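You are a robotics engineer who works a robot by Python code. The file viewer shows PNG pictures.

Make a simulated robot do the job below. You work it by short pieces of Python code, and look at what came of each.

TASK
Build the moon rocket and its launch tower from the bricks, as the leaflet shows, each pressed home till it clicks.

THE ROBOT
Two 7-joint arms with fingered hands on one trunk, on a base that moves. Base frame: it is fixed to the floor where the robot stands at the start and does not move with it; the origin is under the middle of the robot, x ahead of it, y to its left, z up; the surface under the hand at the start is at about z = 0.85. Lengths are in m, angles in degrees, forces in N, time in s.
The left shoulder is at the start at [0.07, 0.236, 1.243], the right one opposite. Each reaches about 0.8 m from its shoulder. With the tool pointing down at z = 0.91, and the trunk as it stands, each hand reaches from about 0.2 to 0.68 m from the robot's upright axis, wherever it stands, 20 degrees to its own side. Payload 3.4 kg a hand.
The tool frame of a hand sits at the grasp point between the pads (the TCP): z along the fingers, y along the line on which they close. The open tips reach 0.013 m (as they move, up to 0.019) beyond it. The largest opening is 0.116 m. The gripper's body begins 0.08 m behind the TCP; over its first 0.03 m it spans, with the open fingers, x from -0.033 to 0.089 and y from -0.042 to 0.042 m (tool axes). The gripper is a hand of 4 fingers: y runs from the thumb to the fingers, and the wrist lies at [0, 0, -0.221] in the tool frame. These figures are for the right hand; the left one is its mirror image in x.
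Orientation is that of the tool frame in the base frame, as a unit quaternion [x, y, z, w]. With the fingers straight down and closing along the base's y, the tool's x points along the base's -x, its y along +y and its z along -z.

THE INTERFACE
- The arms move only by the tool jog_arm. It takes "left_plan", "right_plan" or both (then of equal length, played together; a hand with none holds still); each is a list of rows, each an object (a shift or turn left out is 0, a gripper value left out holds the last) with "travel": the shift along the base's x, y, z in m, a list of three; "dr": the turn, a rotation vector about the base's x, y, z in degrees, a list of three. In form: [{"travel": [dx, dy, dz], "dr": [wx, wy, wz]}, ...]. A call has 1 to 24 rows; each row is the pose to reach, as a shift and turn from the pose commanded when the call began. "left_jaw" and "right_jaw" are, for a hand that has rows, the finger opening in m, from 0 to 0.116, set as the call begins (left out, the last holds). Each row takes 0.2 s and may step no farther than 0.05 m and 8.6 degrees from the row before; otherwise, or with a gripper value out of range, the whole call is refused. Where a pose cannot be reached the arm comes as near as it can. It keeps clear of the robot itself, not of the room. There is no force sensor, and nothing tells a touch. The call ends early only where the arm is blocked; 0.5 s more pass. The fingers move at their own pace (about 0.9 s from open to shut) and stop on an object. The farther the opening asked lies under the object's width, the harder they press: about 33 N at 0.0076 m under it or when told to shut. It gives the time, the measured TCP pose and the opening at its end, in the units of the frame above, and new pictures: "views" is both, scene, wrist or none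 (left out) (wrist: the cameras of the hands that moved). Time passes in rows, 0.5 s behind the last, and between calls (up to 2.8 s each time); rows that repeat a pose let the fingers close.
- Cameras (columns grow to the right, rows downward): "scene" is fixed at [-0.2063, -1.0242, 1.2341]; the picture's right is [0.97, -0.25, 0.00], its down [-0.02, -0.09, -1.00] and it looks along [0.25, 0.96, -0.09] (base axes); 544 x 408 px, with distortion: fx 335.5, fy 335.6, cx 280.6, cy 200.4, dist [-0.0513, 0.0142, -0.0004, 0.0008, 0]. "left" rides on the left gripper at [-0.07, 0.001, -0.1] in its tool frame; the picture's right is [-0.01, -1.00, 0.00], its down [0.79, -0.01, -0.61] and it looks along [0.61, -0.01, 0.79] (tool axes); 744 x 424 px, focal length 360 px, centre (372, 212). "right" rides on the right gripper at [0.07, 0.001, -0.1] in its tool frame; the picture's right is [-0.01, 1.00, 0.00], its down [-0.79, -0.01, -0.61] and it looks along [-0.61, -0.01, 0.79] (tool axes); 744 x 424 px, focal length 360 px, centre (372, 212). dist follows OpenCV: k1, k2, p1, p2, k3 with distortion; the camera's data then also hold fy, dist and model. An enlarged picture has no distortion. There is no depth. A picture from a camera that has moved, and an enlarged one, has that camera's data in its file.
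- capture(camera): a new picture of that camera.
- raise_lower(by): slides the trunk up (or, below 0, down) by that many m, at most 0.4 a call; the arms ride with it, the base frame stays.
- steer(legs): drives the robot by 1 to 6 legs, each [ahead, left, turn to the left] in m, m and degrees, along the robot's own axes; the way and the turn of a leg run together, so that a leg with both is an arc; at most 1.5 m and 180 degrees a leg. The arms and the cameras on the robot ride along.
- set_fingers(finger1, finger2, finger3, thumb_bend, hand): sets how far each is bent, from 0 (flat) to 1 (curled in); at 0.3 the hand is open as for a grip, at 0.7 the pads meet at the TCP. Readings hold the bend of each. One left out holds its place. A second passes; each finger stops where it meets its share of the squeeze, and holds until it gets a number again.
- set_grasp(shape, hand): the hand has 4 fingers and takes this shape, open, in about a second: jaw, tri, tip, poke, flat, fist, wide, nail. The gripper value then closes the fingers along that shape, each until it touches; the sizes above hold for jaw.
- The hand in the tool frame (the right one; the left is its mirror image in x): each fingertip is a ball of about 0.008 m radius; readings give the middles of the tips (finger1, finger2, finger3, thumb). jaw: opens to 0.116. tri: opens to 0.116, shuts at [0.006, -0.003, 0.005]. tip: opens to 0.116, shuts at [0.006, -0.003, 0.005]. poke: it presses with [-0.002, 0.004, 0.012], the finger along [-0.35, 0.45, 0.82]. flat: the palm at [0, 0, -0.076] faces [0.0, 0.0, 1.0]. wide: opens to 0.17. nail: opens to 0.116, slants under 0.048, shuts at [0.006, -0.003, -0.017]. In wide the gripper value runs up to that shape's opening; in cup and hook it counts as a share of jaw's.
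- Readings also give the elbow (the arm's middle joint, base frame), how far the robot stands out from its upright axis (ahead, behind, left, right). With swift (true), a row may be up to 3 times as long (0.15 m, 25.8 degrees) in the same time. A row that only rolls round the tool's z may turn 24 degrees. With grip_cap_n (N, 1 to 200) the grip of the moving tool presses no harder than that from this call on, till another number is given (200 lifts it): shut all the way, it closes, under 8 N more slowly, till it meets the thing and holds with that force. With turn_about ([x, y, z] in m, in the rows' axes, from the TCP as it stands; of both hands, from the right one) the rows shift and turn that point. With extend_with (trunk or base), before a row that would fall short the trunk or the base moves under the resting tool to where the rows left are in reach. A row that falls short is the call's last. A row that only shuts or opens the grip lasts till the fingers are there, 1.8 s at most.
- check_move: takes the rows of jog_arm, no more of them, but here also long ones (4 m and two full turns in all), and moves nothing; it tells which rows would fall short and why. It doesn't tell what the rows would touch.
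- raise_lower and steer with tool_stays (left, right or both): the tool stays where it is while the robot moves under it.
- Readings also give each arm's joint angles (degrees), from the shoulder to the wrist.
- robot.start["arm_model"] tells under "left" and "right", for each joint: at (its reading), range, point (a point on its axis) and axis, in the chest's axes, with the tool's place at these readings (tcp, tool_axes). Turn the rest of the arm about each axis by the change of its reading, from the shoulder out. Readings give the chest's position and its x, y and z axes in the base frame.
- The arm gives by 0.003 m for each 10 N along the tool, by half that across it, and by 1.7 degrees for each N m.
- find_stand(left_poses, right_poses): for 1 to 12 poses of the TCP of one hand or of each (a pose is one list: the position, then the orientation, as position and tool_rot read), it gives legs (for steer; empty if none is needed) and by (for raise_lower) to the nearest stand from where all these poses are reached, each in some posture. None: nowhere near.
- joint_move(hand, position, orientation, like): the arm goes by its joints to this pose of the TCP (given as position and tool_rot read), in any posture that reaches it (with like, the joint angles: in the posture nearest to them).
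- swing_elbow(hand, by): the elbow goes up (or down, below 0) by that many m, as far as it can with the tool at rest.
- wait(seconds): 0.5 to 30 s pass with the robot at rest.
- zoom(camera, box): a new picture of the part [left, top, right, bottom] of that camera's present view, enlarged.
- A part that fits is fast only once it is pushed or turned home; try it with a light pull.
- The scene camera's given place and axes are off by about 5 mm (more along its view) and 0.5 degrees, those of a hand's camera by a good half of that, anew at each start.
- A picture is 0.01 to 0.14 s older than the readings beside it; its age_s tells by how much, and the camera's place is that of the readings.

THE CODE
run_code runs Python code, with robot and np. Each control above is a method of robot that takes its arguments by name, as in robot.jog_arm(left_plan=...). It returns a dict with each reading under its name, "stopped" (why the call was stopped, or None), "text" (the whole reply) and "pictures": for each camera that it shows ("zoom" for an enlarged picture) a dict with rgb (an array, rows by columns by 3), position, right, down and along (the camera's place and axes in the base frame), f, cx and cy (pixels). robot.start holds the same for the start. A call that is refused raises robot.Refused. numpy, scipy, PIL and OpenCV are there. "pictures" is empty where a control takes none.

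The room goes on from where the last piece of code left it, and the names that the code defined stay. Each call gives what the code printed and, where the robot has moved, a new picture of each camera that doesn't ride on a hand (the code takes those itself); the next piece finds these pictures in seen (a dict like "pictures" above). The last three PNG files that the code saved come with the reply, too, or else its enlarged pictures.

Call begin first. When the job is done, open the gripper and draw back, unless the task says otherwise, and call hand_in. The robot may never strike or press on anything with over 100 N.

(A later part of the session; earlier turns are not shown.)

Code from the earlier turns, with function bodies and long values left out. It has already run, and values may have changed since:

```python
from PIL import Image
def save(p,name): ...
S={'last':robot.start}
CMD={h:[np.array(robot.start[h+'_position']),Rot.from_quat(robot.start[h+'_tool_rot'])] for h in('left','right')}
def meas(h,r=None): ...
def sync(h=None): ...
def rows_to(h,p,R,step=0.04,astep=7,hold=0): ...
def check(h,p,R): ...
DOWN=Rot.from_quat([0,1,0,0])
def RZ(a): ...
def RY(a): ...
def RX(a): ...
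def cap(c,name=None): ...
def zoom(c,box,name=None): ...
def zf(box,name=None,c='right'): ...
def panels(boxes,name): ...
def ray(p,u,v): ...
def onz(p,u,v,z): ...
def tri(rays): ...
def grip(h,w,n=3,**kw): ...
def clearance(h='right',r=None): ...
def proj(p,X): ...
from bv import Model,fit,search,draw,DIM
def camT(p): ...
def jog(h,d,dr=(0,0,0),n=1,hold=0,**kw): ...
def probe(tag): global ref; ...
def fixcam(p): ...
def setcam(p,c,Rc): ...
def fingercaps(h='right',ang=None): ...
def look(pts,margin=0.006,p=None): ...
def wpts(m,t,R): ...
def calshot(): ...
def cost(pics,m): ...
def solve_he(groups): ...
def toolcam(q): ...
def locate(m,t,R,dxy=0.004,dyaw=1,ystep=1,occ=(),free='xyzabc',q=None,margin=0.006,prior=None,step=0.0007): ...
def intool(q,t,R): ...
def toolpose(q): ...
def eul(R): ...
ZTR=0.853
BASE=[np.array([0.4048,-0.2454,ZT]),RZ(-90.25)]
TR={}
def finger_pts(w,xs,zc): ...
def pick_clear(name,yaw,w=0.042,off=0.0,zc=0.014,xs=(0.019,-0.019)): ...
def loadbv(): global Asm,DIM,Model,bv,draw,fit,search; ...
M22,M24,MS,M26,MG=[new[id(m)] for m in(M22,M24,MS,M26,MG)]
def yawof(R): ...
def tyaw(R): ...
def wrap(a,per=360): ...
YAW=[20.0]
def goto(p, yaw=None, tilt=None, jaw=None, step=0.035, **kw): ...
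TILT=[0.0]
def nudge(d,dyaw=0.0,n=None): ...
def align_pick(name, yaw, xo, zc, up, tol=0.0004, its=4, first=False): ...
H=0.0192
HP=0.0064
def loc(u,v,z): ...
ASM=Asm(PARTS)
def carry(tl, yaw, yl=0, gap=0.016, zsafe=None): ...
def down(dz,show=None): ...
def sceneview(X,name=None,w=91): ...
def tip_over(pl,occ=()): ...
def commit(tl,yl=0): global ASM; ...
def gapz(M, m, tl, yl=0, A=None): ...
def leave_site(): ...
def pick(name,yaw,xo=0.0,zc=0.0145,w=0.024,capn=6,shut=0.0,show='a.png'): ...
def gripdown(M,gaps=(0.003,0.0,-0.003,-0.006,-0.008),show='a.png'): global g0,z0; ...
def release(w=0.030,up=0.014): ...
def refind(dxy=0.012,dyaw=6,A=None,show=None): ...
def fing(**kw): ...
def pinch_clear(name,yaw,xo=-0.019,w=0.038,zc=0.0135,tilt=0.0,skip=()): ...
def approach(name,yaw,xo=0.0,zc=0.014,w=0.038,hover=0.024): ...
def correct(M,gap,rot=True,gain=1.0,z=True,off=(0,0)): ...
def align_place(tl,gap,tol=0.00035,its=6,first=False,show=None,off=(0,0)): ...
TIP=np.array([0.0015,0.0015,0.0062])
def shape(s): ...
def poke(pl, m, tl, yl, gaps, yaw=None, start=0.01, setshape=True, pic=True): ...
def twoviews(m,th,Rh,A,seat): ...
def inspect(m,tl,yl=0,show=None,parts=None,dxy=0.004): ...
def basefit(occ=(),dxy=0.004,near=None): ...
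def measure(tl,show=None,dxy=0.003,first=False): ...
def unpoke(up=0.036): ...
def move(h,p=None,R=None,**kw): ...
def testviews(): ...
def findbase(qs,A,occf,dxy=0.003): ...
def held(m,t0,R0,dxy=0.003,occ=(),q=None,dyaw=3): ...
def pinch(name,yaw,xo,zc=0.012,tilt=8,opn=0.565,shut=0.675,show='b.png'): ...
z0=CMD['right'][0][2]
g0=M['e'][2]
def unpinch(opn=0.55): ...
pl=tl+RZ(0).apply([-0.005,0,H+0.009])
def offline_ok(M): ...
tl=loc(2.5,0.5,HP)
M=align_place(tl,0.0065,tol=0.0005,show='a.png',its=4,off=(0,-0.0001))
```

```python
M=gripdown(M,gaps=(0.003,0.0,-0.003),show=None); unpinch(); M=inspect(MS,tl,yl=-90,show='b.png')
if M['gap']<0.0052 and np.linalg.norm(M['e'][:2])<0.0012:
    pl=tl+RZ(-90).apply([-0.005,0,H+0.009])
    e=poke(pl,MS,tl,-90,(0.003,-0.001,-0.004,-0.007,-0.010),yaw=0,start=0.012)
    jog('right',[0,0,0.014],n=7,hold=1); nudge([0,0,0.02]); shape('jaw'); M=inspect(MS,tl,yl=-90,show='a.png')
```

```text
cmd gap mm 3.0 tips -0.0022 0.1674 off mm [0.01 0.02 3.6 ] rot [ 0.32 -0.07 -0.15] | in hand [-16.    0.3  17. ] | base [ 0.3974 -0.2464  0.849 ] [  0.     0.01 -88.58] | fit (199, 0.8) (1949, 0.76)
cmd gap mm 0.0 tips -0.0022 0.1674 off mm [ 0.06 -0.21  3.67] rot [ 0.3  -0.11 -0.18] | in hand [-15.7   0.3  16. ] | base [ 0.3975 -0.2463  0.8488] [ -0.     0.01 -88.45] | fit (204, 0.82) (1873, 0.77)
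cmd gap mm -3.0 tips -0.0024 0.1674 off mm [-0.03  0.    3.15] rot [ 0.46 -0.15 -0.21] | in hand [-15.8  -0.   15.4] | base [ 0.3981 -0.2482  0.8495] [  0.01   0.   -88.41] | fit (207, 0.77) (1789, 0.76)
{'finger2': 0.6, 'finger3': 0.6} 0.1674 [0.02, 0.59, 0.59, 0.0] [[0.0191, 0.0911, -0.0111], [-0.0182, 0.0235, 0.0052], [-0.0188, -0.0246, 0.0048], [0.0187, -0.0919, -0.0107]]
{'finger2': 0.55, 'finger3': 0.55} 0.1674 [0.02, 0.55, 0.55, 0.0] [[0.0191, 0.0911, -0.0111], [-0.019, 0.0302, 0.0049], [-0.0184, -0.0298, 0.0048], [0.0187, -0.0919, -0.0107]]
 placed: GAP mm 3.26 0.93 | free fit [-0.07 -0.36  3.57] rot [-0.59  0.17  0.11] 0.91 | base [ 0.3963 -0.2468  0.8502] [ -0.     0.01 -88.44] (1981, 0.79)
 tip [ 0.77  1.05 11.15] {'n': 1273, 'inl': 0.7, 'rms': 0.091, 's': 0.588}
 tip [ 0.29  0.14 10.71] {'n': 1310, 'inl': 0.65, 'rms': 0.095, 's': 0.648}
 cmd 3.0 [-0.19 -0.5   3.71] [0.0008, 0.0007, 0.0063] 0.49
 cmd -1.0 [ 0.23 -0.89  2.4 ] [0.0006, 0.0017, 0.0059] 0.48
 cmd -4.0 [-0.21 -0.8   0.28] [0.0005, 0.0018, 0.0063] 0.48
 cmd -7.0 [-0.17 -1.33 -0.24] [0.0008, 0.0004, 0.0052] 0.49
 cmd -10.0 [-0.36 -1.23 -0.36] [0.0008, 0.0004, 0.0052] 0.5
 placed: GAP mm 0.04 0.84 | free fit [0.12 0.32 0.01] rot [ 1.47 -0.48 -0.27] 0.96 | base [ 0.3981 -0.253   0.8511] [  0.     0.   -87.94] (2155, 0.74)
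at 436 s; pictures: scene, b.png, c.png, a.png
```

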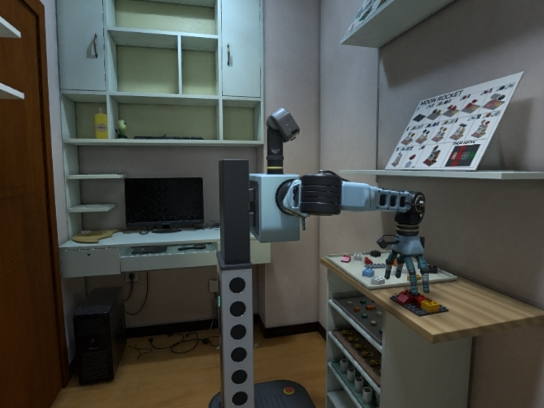

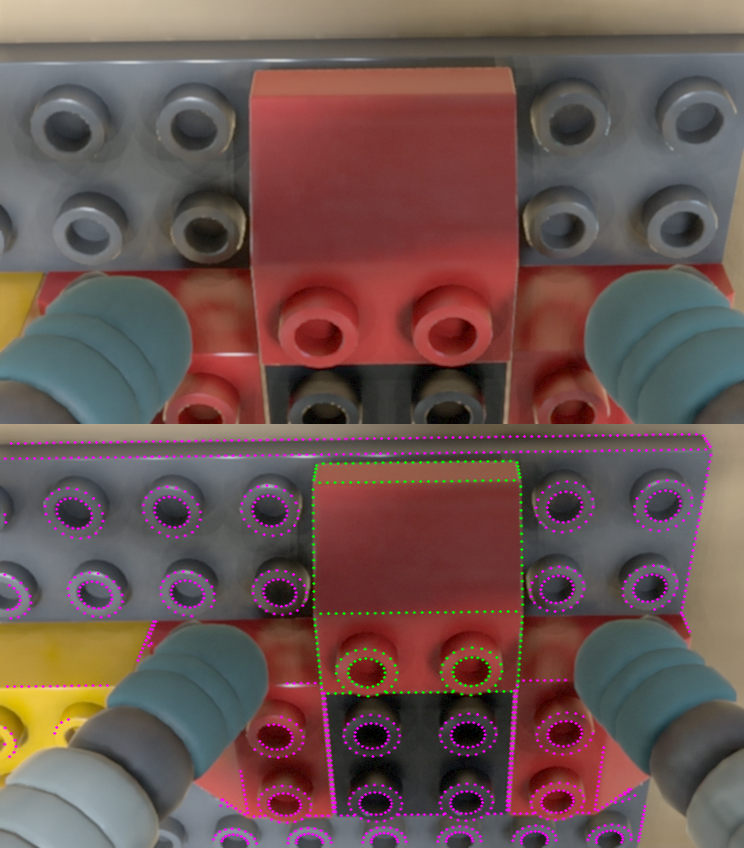

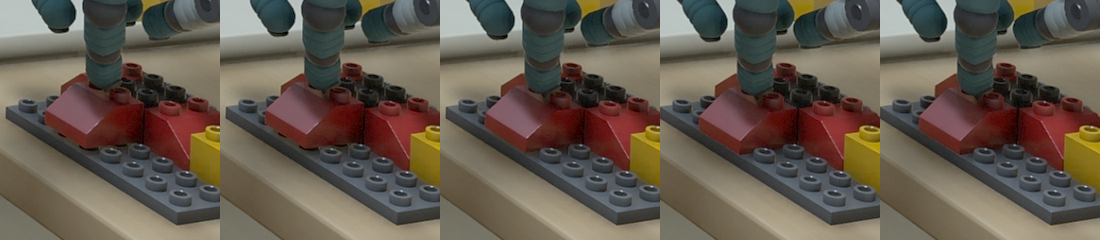

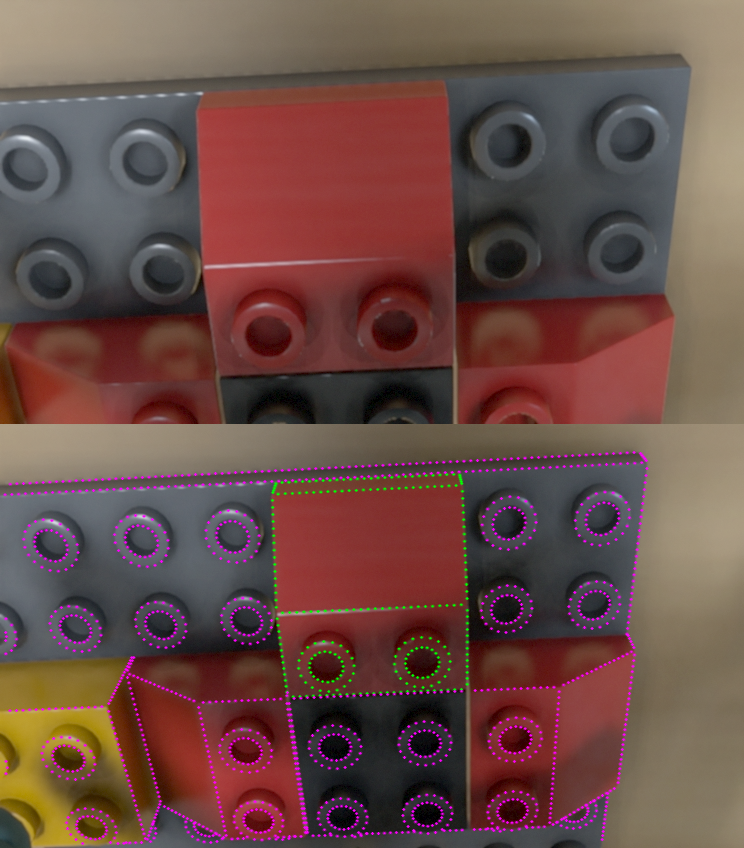

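```python
commit(tl,-90)
leave_site(); pinch('red3',-22,-0.0225,tilt=6)
tl=loc(2.5,4.5,HP); carry(tl,0,yl=90,gap=0.029)
M=align_place(tl,0.028,tol=0.0007,first=True,its=3,off=(0,0.0015)); correct(M,0.0075,rot=False,off=(0,0.0008))
M=align_place(tl,0.0065,tol=0.0005,show='a.png',its=4,off=(0,0.0001))
```

```text
clear [(2.9, 'gray26'), (13.2, 'whiteB')]
{'finger1': 0, 'thumb_bend': 0, 'finger2': 0.565, 'finger3': 0.565} 0.1694 [0.0, 0.54, 0.54, 0.0] [[0.0187, 0.0924, -0.0106], [-0.019, 0.03, 0.006], [-0.0188, -0.0316, 0.0062], [0.0188, -0.0921, -0.0105]]
 pick red3 d mm [-0.68 -2.29  2.36] dyaw -0.13 {'n': 274, 'inl': 0.85, 'rms': 0.082, 's': 0.703}
 pick red3 d mm [ 0.6  -0.54 -0.03] dyaw -0.17 {'n': 274, 'inl': 0.84, 'rms': 0.079, 's': 0.736}
 pick red3 d mm [-1.02 -0.04  0.12] dyaw 0.34 {'n': 274, 'inl': 0.84, 'rms': 0.072, 's': 0.698}
 pick red3 d mm [-0.77  0.3   0.12] dyaw 0.29 {'n': 270, 'inl': 0.87, 'rms': 0.084, 's': 0.765}
 pick red3 d mm [ 0.01 -0.09  0.66] dyaw 0.26 {'n': 268, 'inl': 0.87, 'rms': 0.084, 's': 0.729}
{'finger2': 0.62, 'finger3': 0.62} 0.1694 [0.0, 0.61, 0.61, 0.0] [[0.0187, 0.0924, -0.0106], [-0.0191, 0.0207, 0.0046], [-0.0184, -0.021, 0.0058], [0.0188, -0.0921, -0.0105]]
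{'finger2': 0.675, 'finger3': 0.675} 0.1694 [0.0, 0.6, 0.6, 0.0] [[0.0187, 0.0924, -0.0106], [-0.0187, 0.0211, 0.0069], [-0.0191, -0.021, 0.0068], [0.0188, -0.0921, -0.0105]]
 held: tool mm [-24.07   0.43  19.12] rot [ 0.21 -0.08  0.25] {'n': 248, 'inl': 0.8, 'rms': 0.087, 's': 0.662}
 lifted to [0.4691 0.1429 0.8638] [[-0.0187, 0.0211, 0.0069], [-0.0187, -0.022, 0.0066]]
hand yaw 1.8 [59.5, 92.2, -62.4, 114.0, 91.9, -92.7, -69.8]
 off mm [ 0.53  0.6  28.97] rot [-0.07  0.08 -0.2 ] | in hand [-23.9   0.5  18.8] | base [ 0.3982 -0.2521  0.85  ] [  0.01  -0.01 -87.76] | fit (251, 0.88) (2258, 0.69)
 off mm [-0.28  1.62 27.63] rot [-0.11  0.09 -0.19] | in hand [-24.    0.5  18.9] | base [ 0.3971 -0.2519  0.8499] [ -0.    -0.   -87.84] | fit (249, 0.88) (2213, 0.69)
 off mm [-0.22  0.74  7.47] rot [-0.11  0.11 -0.2 ] | in hand [-24.    0.4  18.8] | base [ 0.3979 -0.2525  0.8508] [  0.    -0.01 -87.85] | fit (212, 0.84) (1909, 0.73)
 off mm [0.63 0.41 6.66] rot [-0.22 -0.04 -0.24] | in hand [-24.1   0.4  18.9] | base [ 0.3988 -0.2534  0.8512] [  0.    -0.02 -87.8 ] | fit (216, 0.85) (1829, 0.74)
 off mm [-0.11  0.66  6.36] rot [-0.15  0.1  -0.22] | in hand [-24.1   0.4  18.9] | base [ 0.3979 -0.2524  0.8485] [  0.    -0.   -87.81] | fit (195, 0.84) (1808, 0.74)
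 off mm [-0.46  0.64  6.2 ] rot [-0.17  0.11 -0.21] | in hand [-24.    0.4  18.9] | base [ 0.3979 -0.2525  0.8485] [  0.     0.   -87.82] | fit (202, 0.84) (1827, 0.73)
at 463 s; pictures: scene, b.png, a.png
```

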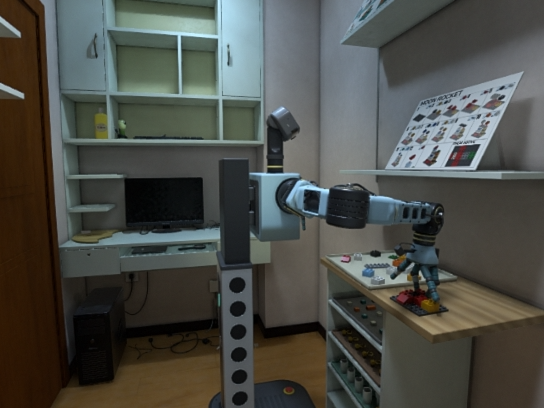

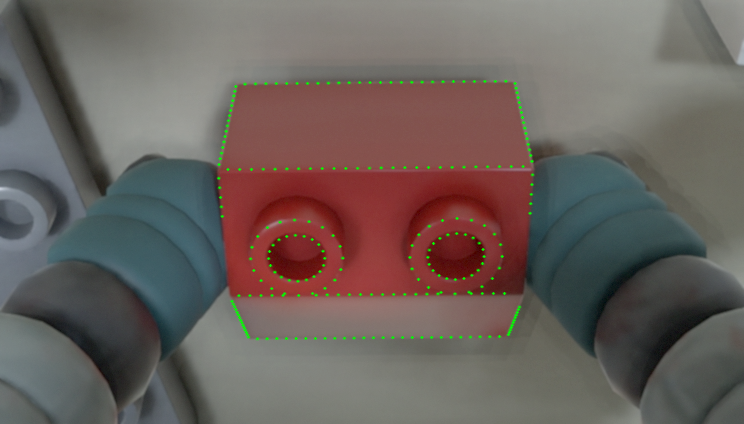

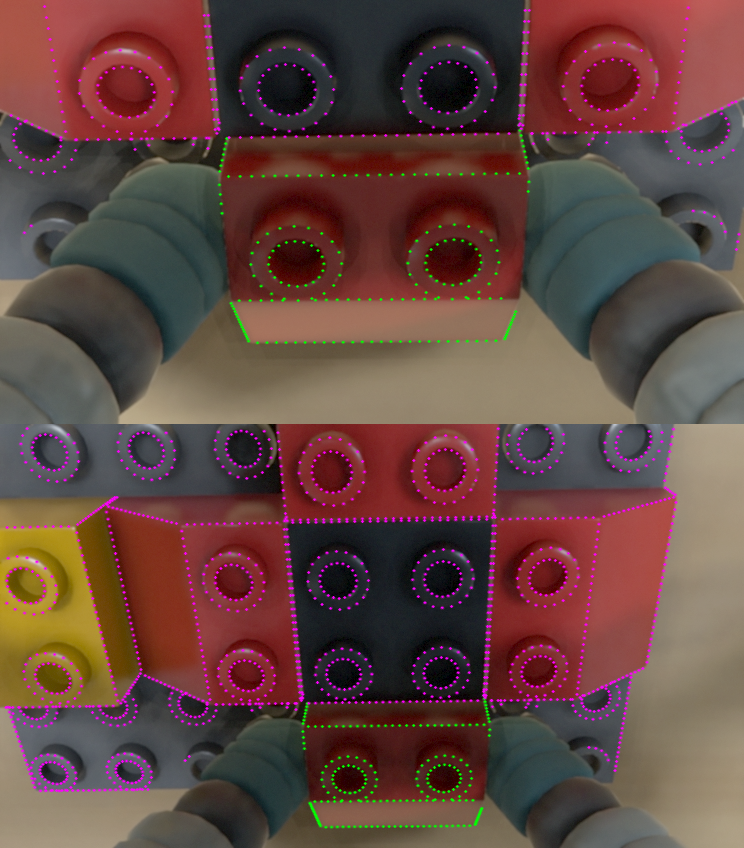

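```python
correct(M,0.0052,rot=False,gain=0.5); M=measure(tl)
M=gripdown(M,gaps=(0.003,0.0,-0.003),show=None); unpinch(); M=inspect(MS,tl,yl=90,show='b.png')
if M['gap']<0.0052 and np.linalg.norm(M['e'][:2])<0.0012:
    pl=tl+RZ(90).apply([-0.005,0,H+0.009])
    e=poke(pl,MS,tl,90,(0.003,-0.001,-0.004,-0.007,-0.010),yaw=80,start=0.012)
    jog('right',[0,0,0.014],n=7,hold=1); nudge([0,0,0.02]); shape('jaw'); M=inspect(MS,tl,yl=90,show='a.png')
```

```text
off mm [-0.03 -0.3   5.8 ] rot [-0.12  0.18 -0.19] | in hand [-24.    0.4  18.7] | base [ 0.3984 -0.2529  0.8502] [  0.     0.01 -87.78] | fit (207, 0.76) (1776, 0.74)
cmd gap mm 3.0 tips -0.0019 0.1694 off mm [-0.05  0.08  3.58] rot [-0.14  0.05 -0.19] | in hand [-24.2   0.5  18.6] | base [ 0.3969 -0.2527  0.8512] [  0.01  -0.01 -87.91] | fit (210, 0.72) (1686, 0.74)
cmd gap mm 0.0 tips -0.0019 0.1694 off mm [-0.03  0.17  3.24] rot [ 1.32 -0.08 -0.01] | in hand [-24.3   0.3  18.3] | base [ 0.3969 -0.2521  0.8506] [ -0.     0.   -87.86] | fit (199, 0.85) (1755, 0.74)
cmd gap mm -3.0 tips -0.0019 0.1694 off mm [-0.03  0.11  2.99] rot [ 1.68 -0.13 -0.04] | in hand [-24.1   0.   17.5] | base [ 0.3961 -0.2518  0.8503] [  0.01  -0.01 -87.91] | fit (200, 0.83) (1755, 0.74)
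{'finger2': 0.6, 'finger3': 0.6} 0.1694 [0.0, 0.6, 0.6, 0.0] [[0.0187, 0.0924, -0.0106], [-0.0193, 0.0227, 0.0049], [-0.0183, -0.0212, 0.005], [0.0188, -0.0921, -0.0105]]
{'finger2': 0.55, 'finger3': 0.55} 0.1694 [0.0, 0.54, 0.54, 0.0] [[0.0187, 0.0924, -0.0106], [-0.0197, 0.031, 0.004], [-0.0186, -0.031, 0.0057], [0.0188, -0.0921, -0.0105]]
 placed: GAP mm 2.6 0.58 | free fit [-0.03 -0.18  3.44] rot [ 1.51 -0.04  0.12] 0.86 | base [ 0.3983 -0.2532  0.8503] [  0.01  -0.   -88.33] (2041, 0.74)
 tip [-0.82  1.5  10.75] {'n': 833, 'inl': 0.57, 'rms': 0.103, 's': 0.64}
 tip [-0.41  0.36 10.11] {'n': 847, 'inl': 0.56, 'rms': 0.103, 's': 0.64}
 cmd 3.0 [ 0.36 -0.01  3.6 ] [0.0012, -0.0004, 0.0054] 0.55
 cmd -1.0 [0.37 0.24 2.74] [0.0011, 0.001, 0.0059] 0.52
 cmd -4.0 [0.03 0.04 1.39] [0.0011, 0.001, 0.0059] 0.52
 cmd -7.0 [0.37 0.33 0.15] [0.0011, 0.001, 0.0059] 0.54
 cmd -10.0 [0.45 0.39 0.04] [0.0011, 0.001, 0.0059] 0.55
 placed: GAP mm 0.39 0.77 | free fit [-0.28  0.13 -0.21] rot [-0.09 -0.05  0.03] 0.76 | base [ 0.3969 -0.2535  0.849 ] [  0.    -0.   -88.38] (2019, 0.63)
at 487 s; pictures: scene, b.png, c.png, a.png
```

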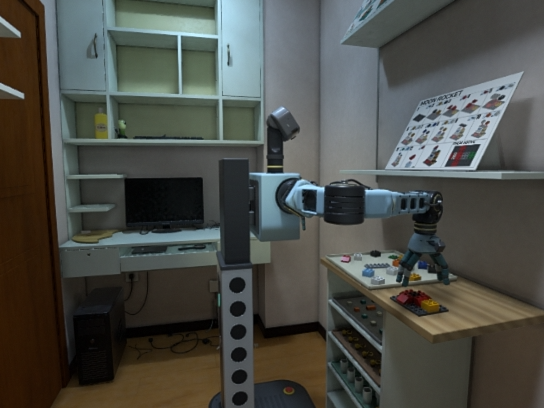

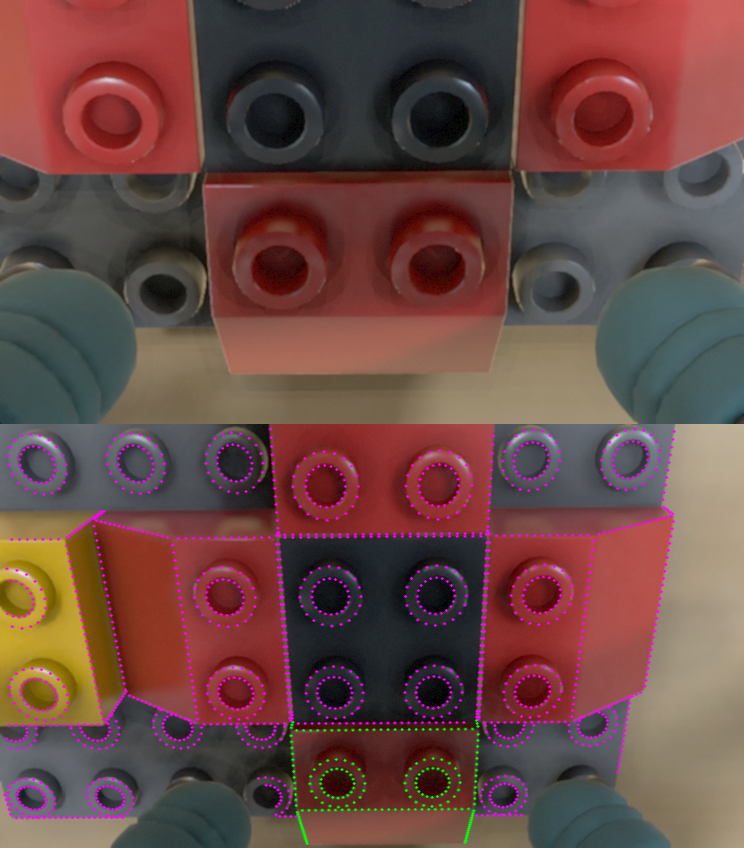

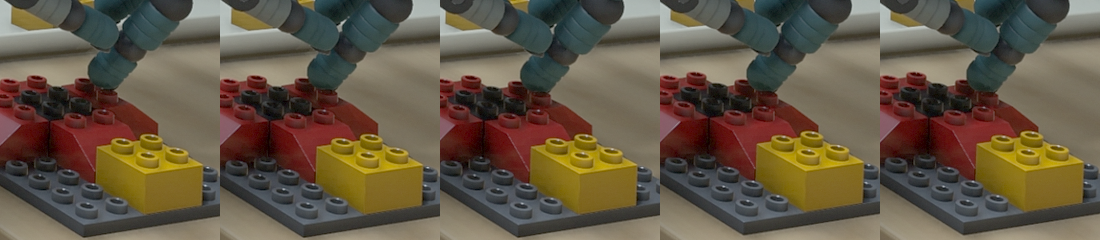

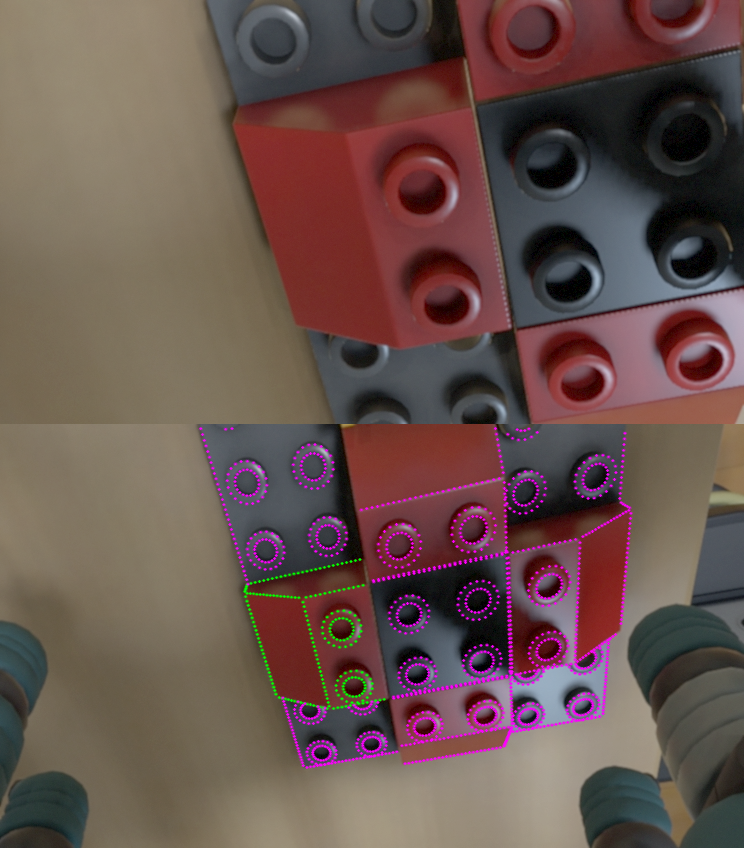

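```python
commit(tl,90); leave_site()
goto([0.47,0.0,0.925],0,tilt=0,jaw=0.116); shape('wide')
p=fixcam(cap('right')); ims=[draw(p,[tuple(v) for v in TR.values()])]
for k in ('blackB','blue','white24','orange','yellowB','whiteA'):
    try:
        t,R,inf,q=locate(*TR[k],dxy=0.005,dyaw=4,ystep=2,prior=[1,1,1,.002,.002,1],occ=[tuple(v) for j,v in TR.items() if j!=k]); print(k,t,yawof(R),inf)
        if inf['inl']>0.6: TR[k][1:]=[np.array([t[0],t[1],ZTR]),RZ(yawof(R))]
    except Exception as ex: print(k,ex)
Image.fromarray(ims[0]).save('a.png')
for k,(m,t,R) in TR.items():
    y=yawof(R); print(k,t)
    for a_ in ((0,90,180,270) if m.nx==m.ny else (0,180)):
        yy=wrap(y+a_+60)-60; print('    ',round(yy),pinch_clear(k,yy,-0.019,w=0.040,zc=0.012,tilt=8))
```

```text
blackB [ 0.6308 -0.0279  0.853 ] 57.11 {'n': 340, 'inl': 0.91, 'rms': 0.074, 's': 0.723}
blue [0.6304 0.0265 0.8528] 57.81 {'n': 334, 'inl': 0.9, 'rms': 0.082, 's': 0.805}
white24 [0.5492 0.0109 0.8538] 31.17 {'n': 591, 'inl': 0.77, 'rms': 0.089, 's': 0.573}
orange [0.5603 0.0793 0.8532] 14.13 {'n': 348, 'inl': 0.92, 'rms': 0.091, 's': 0.781}
yellowB [ 0.5069 -0.0893  0.8536] 9.14 {'n': 350, 'inl': 0.76, 'rms': 0.097, 's': 0.673}
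whiteA [ 0.482  -0.0001  0.8537] 22.85 {'n': 364, 'inl': 0.78, 'rms': 0.09, 's': 0.655}
blackA [0.5547 0.2361 0.853 ]
     12 [(-7.4, 'rim'), (38.8, 'gray26')]
     102 [(12.7, 'rim'), (6.9, 'whiteB')]
     -168 [(-7.4, 'rim'), (2.6, 'yellowA')]
     -78 [(14.0, 'rim'), (15.4, 'whiteB')]
green [0.6101 0.1843 0.853 ]
     23 [(-3.2, 'yellowA'), (2.8, 'blackA')]
     113 [(8.2, 'rim'), (18.0, 'orange')]
     -157 [(-5.0, 'yellowA'), (14.9, 'rim')]
     -67 [(7.3, 'rim'), (19.3, 'rim')]
yellowA [0.6251 0.1319 0.853 ]
     -10 [(6.2, 'green'), (5.0, 'white24')]
     80 [(-6.6, 'rim'), (18.0, 'gray26')]
     -190 [(5.5, 'green'), (1.4, 'blue')]
     -100 [(-6.6, 'rim'), (27.9, 'blackA')]
blue [0.6304 0.0265 0.853 ]
     58 [(-8.0, 'rim'), (15.0, 'orange')]
     -212 [(0.5, 'rim'), (20.7, 'blackB')]
     -122 [(-8.0, 'rim'), (3.7, 'orange')]
     -32 [(-0.5, 'rim'), (5.6, 'yellowA')]
blackB [ 0.6308 -0.0279  0.853 ]
     57 [(-8.0, 'rim'), (1.4, 'white24')]
     -213 [(-0.1, 'rim'), (12.1, 'rim')]
     -123 [(-8.0, 'rim'), (7.1, 'white24')]
     -33 [(-1.1, 'rim'), (12.3, 'rim')]
orange [0.5603 0.0793 0.853 ]
     14 [(-2.8, 'white24'), (5.1, 'white24')]
     104 [(1.1, 'gray26'), (3.1, 'whiteA')]
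     -166 [(-4.0, 'white24'), (5.9, 'blackB')]
     -76 [(1.5, 'gray26'), (1.4, 'yellowA')]
white24 [0.5492 0.0109 0.853 ]
     31 [(14.7, 'orange'), (14.6, 'gray26')]
     -149 [(19.2, 'orange'), (2.4, 'blackB')]
gray26 [0.4777 0.0906 0.853 ]
     -8 [(25.6, 'whiteA'), (2.7, 'whiteB')]
     -188 [(29.4, 'whiteA'), (1.4, 'whiteA')]
whiteA [ 0.482  -0.0001  0.853 ]
     23 [(25.4, 'white24'), (3.9, 'yellowB')]
     113 [(-2.6, 'white24'), (3.8, 'white24')]
     -157 [(27.5, 'white24'), (14.2, 'gray26')]
     -67 [(-5.3, 'white24'), (1.4, 'orange')]
whiteB [0.4562 0.2099 0.853 ]
     62 [(19.6, 'red4'), (17.9, 'rim')]
     -208 [(16.9, 'rim'), (12.4, 'rim')]
     -118 [(15.0, 'red4'), (14.7, 'blackA')]
     -28 [(18.5, 'rim'), (22.0, 'red4')]
yellowB [ 0.5069 -0.0893  0.853 ]
     9 [(-2.2, 'rim'), (4.7, 'whiteA')]
     99 [(22.2, 'rim'), (13.3, 'rim')]
     -171 [(-2.3, 'rim'), (1.4, 'white24')]
     -81 [(20.7, 'rim'), (12.6, 'blackB')]
red4 [0.3947 0.1964 0.853 ]
     -137 [(21.3, 'rim'), (17.5, 'rim')]
     -47 [(9.7, 'whiteB'), (16.1, 'rim')]
     43 [(23.7, 'rim'), (14.2, 'gray26')]
     -227 [(13.9, 'whiteB'), (12.7, 'whiteB')]
lblue [0.3915 0.0084 0.853 ]
     35 [(24.2, 'rim'), (12.8, 'whiteC')]
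     -235 [(14.8, 'rim'), (7.6, 'whiteA')]
     -145 [(21.6, 'rim'), (18.6, 'whiteA')]
     -55 [(16.4, 'rim'), (14.2, 'gray26')]
whiteC [ 0.3763 -0.0773  0.8539]
     20 [(10.5, 'rim'), (23.2, 'rim')]
     110 [(-1.0, 'rim'), (9.5, 'yellowB')]
     -160 [(9.6, 'rim'), (2.7, 'lblue')]
     -70 [(-0.6, 'rim'), (13.0, 'whiteA')]
at 494 s; pictures: scene, a.png
```

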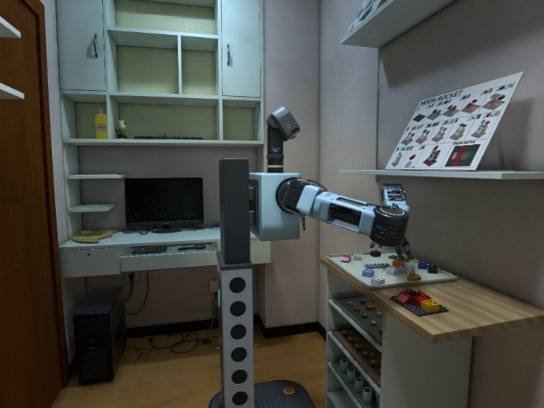

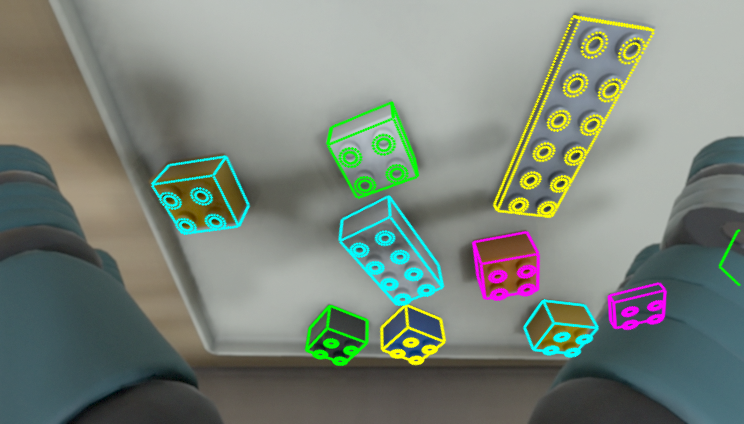

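```python
print(S['last']['right_elbow'],S['last']['right_joint angles'])
def modelclear(r=None):
    r=r or S['last']; p,R=meas('right',r); w=p+R.apply([0,0,-0.221]); e=np.array(r['right_elbow']); W=wpts(ASM,*BASE)
    return round(float(min(np.linalg.norm(W-(w+(e-w)*t),axis=1).min()-(0.045+0.035*t) for t in np.linspace(0,1,10))),3)
def elbowfix(lo=1.125,hi=1.165):
    e=S['last']['right_elbow']; p=CMD['right'][0]
    if p[2]<0.95 and (e[2]<lo or (e[2]>hi and e[0]>0.27)):
        S['last']=robot.swing_elbow(hand='right',by=round(0.5*(lo+hi)-e[2],3))
def goto(p,yaw=None,tilt=None,jaw=None,step=0.035,**kw):
    yaw=YAW[0] if yaw is None else yaw; tilt=TILT[0] if tilt is None else tilt
    p0=CMD['right'][0].copy(); y0=YAW[0]; t0=TILT[0]; n=max(int(abs(yaw-y0)//70)+1,int(np.linalg.norm(np.array(p)-p0)//0.09)+1)
    for i in range(1,n+1):
        r=move('right',p0+(np.array(p)-p0)*i/n,RZ(y0+(yaw-y0)*i/n)*RY(t0+(tilt-t0)*i/n)*DOWN,jaw=jaw,step=step,verbose=False,hold=1 if i==n else 0,**kw)
        YAW[0]=y0+(yaw-y0)*i/n; TILT[0]=t0+(tilt-t0)*i/n
        if CMD['right'][0][2]>0.903: elbowfix()
        c,c2=clearance(),modelclear()
        if c<0.012 or c2<0.02: print('LOW CLEARANCE shelf',c,'model',c2,S['last']['right_elbow'])
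        if c<0 or c2<0.005: raise RuntimeError('clearance')
    return r
elbowfix(); print(S['last']['right_elbow'],modelclear(),clearance())
shape('jaw'); pinch('blackA',-78,-0.019,tilt=6); print(S['last']['right_elbow'],modelclear(),clearance())
tl=loc(6.5,2.5,HP+H); carry(tl,-88,gap=0.016)
M=align_place(tl,0.016,tol=0.0008,first=True,its=2); correct(M,0.0065,rot=False)
M=align_place(tl,0.0065,tol=0.0005,show='a.png',its=4)
```

```text
[0.2985, -0.2456, 1.0782] [67.0, 51.4, -63.3, 116.8, 80.7, -103.7, -29.2]
[0.3002, -0.2518, 1.1461] 0.195 0.018
clear [(14.3, 'rim'), (14.2, 'rim')]
{'finger1': 0, 'thumb_bend': 0, 'finger2': 0.565, 'finger3': 0.565} 0.169 [0.0, 0.54, 0.54, 0.02] [[0.0188, 0.0913, -0.0112], [-0.0192, 0.031, 0.0061], [-0.019, -0.0313, 0.0071], [0.0188, -0.0917, -0.0123]]
 pick blackA d mm [-1.8  -3.61  2.78] dyaw 0.03 {'n': 314, 'inl': 0.75, 'rms': 0.085, 's': 0.668}
 pick blackA d mm [-0.13  0.06 -0.17] dyaw 0.07 {'n': 318, 'inl': 0.79, 'rms': 0.08, 's': 0.7}
 pick blackA d mm [ 0.41  0.22 -0.58] dyaw 0.0 {'n': 310, 'inl': 0.76, 'rms': 0.083, 's': 0.676}
{'finger2': 0.62, 'finger3': 0.62} 0.169 [0.0, 0.61, 0.61, 0.02] [[0.0188, 0.0913, -0.0112], [-0.0195, 0.021, 0.0044], [-0.0201, -0.0217, 0.005], [0.0188, -0.0917, -0.0123]]
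{'finger2': 0.675, 'finger3': 0.675} 0.169 [0.0, 0.6, 0.6, 0.02] [[0.0188, 0.0913, -0.0112], [-0.0191, 0.0207, 0.0086], [-0.0195, -0.0217, 0.0085], [0.0188, -0.0917, -0.0123]]
 held: tool mm [-20.43   0.03  20.93] rot [-0.01  0.12 89.93] {'n': 294, 'inl': 0.66, 'rms': 0.087, 's': 0.582}
 lifted to [0.5536 0.2321 0.8619] [[-0.0191, 0.0207, 0.0086], [-0.0195, -0.0217, 0.0085]]
[0.393, -0.0316, 1.1218] 0.22 0.04
hand yaw -88.3 [84.1, 101.3, -86.2, 109.5, 96.5, -87.3, 6.1]
 off mm [ 0.7  -1.02 14.02] rot [-0.38  0.16  0.  ] | in hand [-20.6   0.1  21. ] | base [ 0.3972 -0.2532  0.8507] [ -0.     0.   -88.37] | fit (295, 0.79) (1814, 0.72)
 off mm [ 0.24 -0.11 15.88] rot [-0.32  0.11 -0.02] | in hand [-20.6   0.1  21. ] | base [ 0.398  -0.2526  0.8492] [  0.   -0.  -88.3] | fit (294, 0.76) (1813, 0.71)
 off mm [-0.94  0.16  7.23] rot [-0.37  0.09 -0.03] | in hand [-20.6   0.2  21.1] | base [ 0.3976 -0.2532  0.85  ] [ -0.   -0.  -88.4] | fit (291, 0.78) (1734, 0.72)
 off mm [-0.02 -0.26  6.58] rot [-0.41  0.03 -0.01] | in hand [-20.5   0.1  21. ] | base [ 0.397  -0.2543  0.8499] [ -0.01  -0.   -88.32] | fit (295, 0.77) (1732, 0.75)
at 527 s; pictures: scene, b.png, a.png
```

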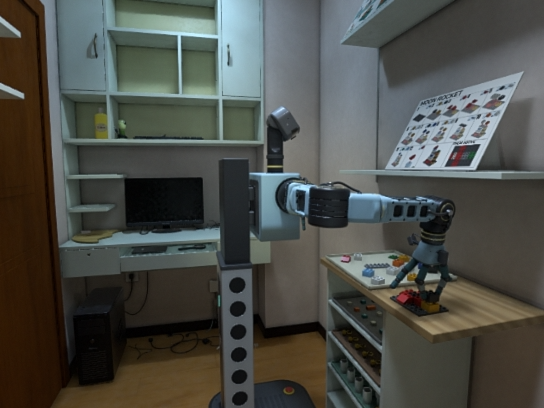

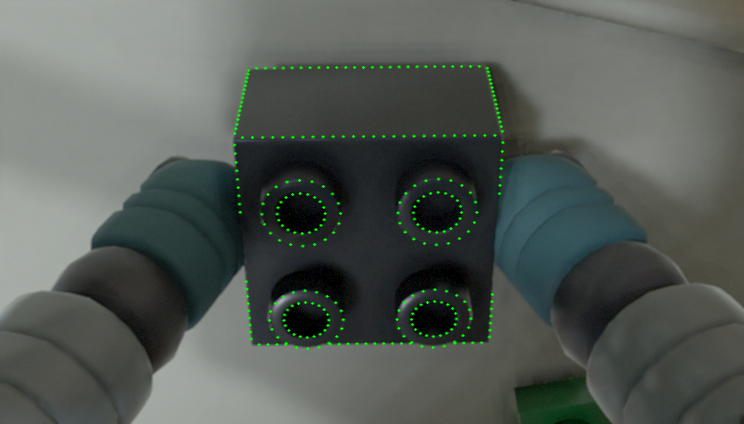

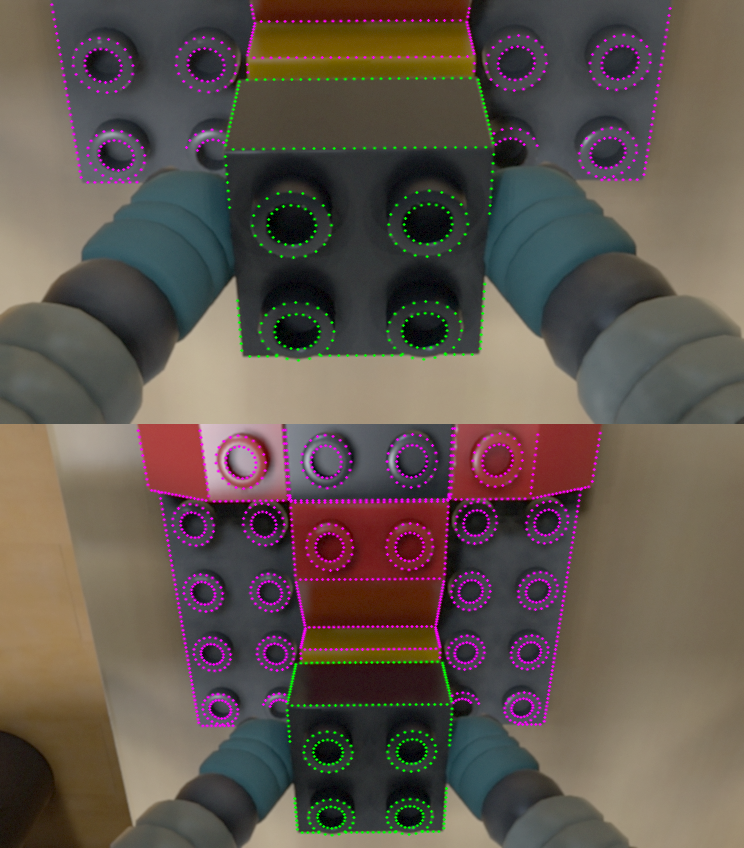

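```python
M=gripdown(M,gaps=(0.003,0.0,-0.003,-0.006,-0.009))
```

```text
cmd gap mm 3.0 tips -0.0016 0.169 off mm [0.12 0.17 3.44] rot [-0.51  0.05  0.06] | in hand [-20.4   0.1  20.7] | base [ 0.3972 -0.2541  0.8497] [ -0.02   0.   -88.3 ] | fit (291, 0.8) (1726, 0.74)
cmd gap mm 0.0 tips -0.0016 0.169 off mm [-0.22  0.07  3.22] rot [-0.35 -0.15  0.04] | in hand [-20.   -0.1  19.8] | base [ 0.3976 -0.2539  0.8515] [ -0.01  -0.   -88.34] | fit (299, 0.72) (1676, 0.76)
cmd gap mm -3.0 tips -0.0016 0.169 off mm [-0.31 -0.    2.87] rot [-0.19 -0.37  0.03] | in hand [-20.    0.1  19. ] | base [ 0.3966 -0.2529  0.8497] [ -0.01  -0.   -88.4 ] | fit (299, 0.72) (1705, 0.7)
cmd gap mm -6.0 tips -0.0016 0.169 off mm [0.23 0.09 2.53] rot [-0.08 -1.19 -0.07] | in hand [-20.2   0.   16.7] | base [ 0.397  -0.2534  0.8502] [ -0.01   0.   -88.32] | fit (310, 0.78) (1687, 0.74)
cmd gap mm -9.0 tips -0.0016 0.169 off mm [0.14 0.06 2.63] rot [-0.04 -1.06 -0.09] | in hand [-19.7   0.1  13.9] | base [ 0.3969 -0.2518  0.8506] [ -0.01   0.   -88.33] | fit (310, 0.79) (1654, 0.71)
at 530 s; pictures: scene, a.png
```

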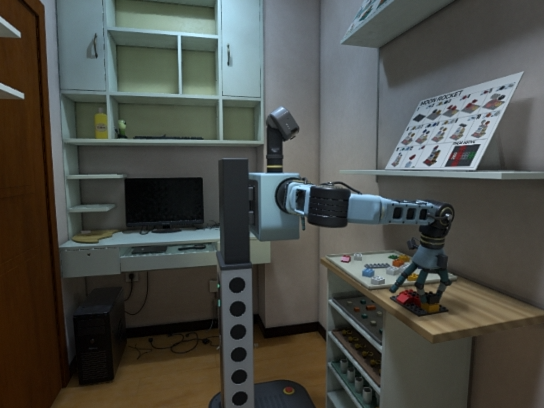

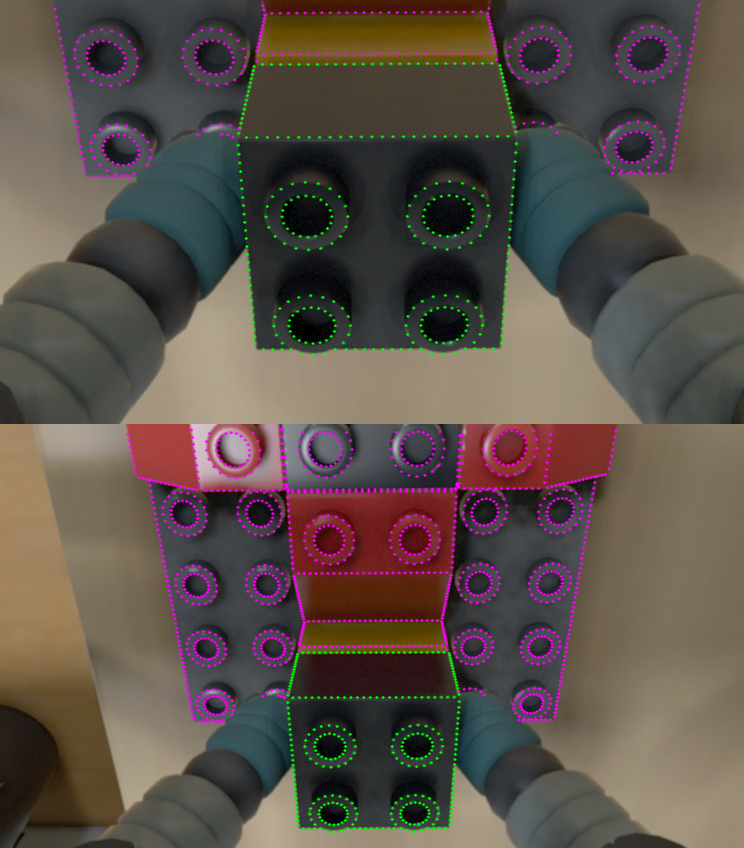

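```python
def unpinch(opn=0.55,unload=0.0035):
    jog('right',[0,0,unload],n=3,hold=1)
    fing(finger2=0.595,finger3=0.595); fing(finger2=opn,finger3=opn); nudge([0,0,0.016],n=4)
unpinch(unload=0.004); nudge([0,0,0.006]); M=inspect(M22,tl,show='b.png')
def poke(pl,m,tl,yl,gaps,yaw=None,start=0.011,setshape=True,pic=True):
    yaw=YAW[0] if yaw is None else yaw; Rt=RZ(yaw)*DOWN; p=BASE[0]+BASE[1].apply(pl)-Rt.apply(TIP)
    oc=lambda: [(m,BASE[0]+BASE[1].apply(tl+[0,0,0.002]),BASE[1]*RZ(yl))] if m else []
    if setshape:
        c=CMD['right'][0].copy(); goto([c[0],c[1],max(c[2],p[2]+0.024)],step=0.012); goto(p+[0,0,0.024],yaw,tilt=0); shape('poke')
    goto(p+[0,0,start],yaw,tilt=0,step=0.01)
    for i in range(4):
        e,ib,Rb=tip_over(pl,oc()); print(' tip',(e*1000).round(2),ib)
        if ib['inl']<0.35: raise RuntimeError('poor fit')
        if np.linalg.norm(e[:2])<0.0006 or i==3: break
        nudge(-0.8*Rb.apply([e[0],e[1],0]))
    z0=CMD['right'][0][2]; g0=e[2]; ims=[]
    for g in gaps:
        dz=g-(g0+CMD['right'][0][2]-z0); r=jog('right',[0,0,dz],n=max(2,int(abs(dz)/0.002)),hold=1)
        e,ib,Rb=tip_over(pl,oc()); print(' cmd',g*1000,(e*1000).round(2),r['right_fingertips'][3],ib['inl'],'base',BASE[0][:2],eul(Rb))
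        if pic: ims.append(sceneview(Rt.apply(TIP)+p-[0,0,0.015])['rgb'][60:400,190:350])
    if pic: Image.fromarray((255*(np.hstack(ims)/255)**0.6).astype(np.uint8)).save('c.png')
    return e
if M['gap']<0.0052 and np.linalg.norm(M['e'][:2])<0.0012:
    pl=tl+[0,0,H+0.009]
    e=poke(pl,M22,tl,0,(0.003,-0.001,-0.005,-0.008,-0.005,-0.002,0.001,0.004,0.010),yaw=-88)
    nudge([0,0,0.014]); shape('jaw'); M=inspect(M22,tl,show='a.png')
```

```text
{'finger2': 0.595, 'finger3': 0.595} 0.169 [0.0, 0.59, 0.58, 0.02] [[0.0188, 0.0913, -0.0112], [-0.0194, 0.0238, 0.0058], [-0.0188, -0.0253, 0.0041], [0.0188, -0.0917, -0.0123]]
{'finger2': 0.55, 'finger3': 0.55} 0.169 [0.0, 0.55, 0.55, 0.02] [[0.0188, 0.0913, -0.0112], [-0.019, 0.0296, 0.0045], [-0.0191, -0.0302, 0.005], [0.0188, -0.0917, -0.0123]]
 placed: GAP mm 1.76 0.68 | free fit [ 0.13 -0.02  2.47] rot [-0.17 -1.16 -0.04] 0.77 | base [ 0.3957 -0.2519  0.8511] [ -0.01  -0.01 -88.6 ] (1887, 0.73)
 tip [-0.61 -1.74 10.47] {'n': 1118, 'inl': 0.71, 'rms': 0.103, 's': 0.672}
 tip [-0.21 -0.15  9.57] {'n': 1122, 'inl': 0.71, 'rms': 0.102, 's': 0.629}
 cmd 3.0 [-0.29 -0.11  3.78] [0.0013, 0.0015, 0.0059] 0.71 base [ 0.3961 -0.2536] [  0.    0.  -88.6]
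 cmd -1.0 [-0.23 -0.88  2.36] [0.002, 0.0013, 0.005] 0.69 base [ 0.3969 -0.253 ] [  0.   -0.  -88.6]
 cmd -5.0 [-0.64 -0.97  0.29] [0.002, 0.0013, 0.005] 0.71 base [ 0.3963 -0.2527] [  0.     0.   -88.58]
 cmd -8.0 [-0.26 -1.21 -0.29] [0.0009, 0.002, 0.0046] 0.71 base [ 0.3952 -0.2532] [  0.     0.   -88.58]
 cmd -5.0 [ 0.09  0.3  -0.13] [0.001, -0.0004, 0.0057] 0.69 base [ 0.3953 -0.2526] [  0.     0.   -88.65]
 cmd -2.0 [-0.04  2.46  0.74] [0.0008, -0.0011, 0.0057] 0.7 base [ 0.3941 -0.2527] [ -0.     0.   -88.84]
 cmd 1.0 [-0.29  3.24  1.5 ] [0.0008, -0.0011, 0.0057] 0.68 base [ 0.3938 -0.2525] [ -0.     0.   -89.19]
 cmd 4.0 [-0.32  3.15  3.97] [0.0016, 0.0003, 0.0061] 0.69 base [ 0.3937 -0.2529] [ -0.     0.   -89.32]
 cmd 10.0 [ 0.03  3.85 10.53] [0.0016, 0.0003, 0.0061] 0.68 base [ 0.3937 -0.2532] [ -0.     0.   -89.13]
 placed: GAP mm -0.31 0.77 | free fit [ 0.03 -0.03 -0.25] rot [-0.4  -0.2  -0.36] 0.77 | base [ 0.3931 -0.2532  0.8501] [ -0.01   0.   -89.17] (1537, 0.73)
at 551 s; pictures: scene, b.png, c.png, a.png
```

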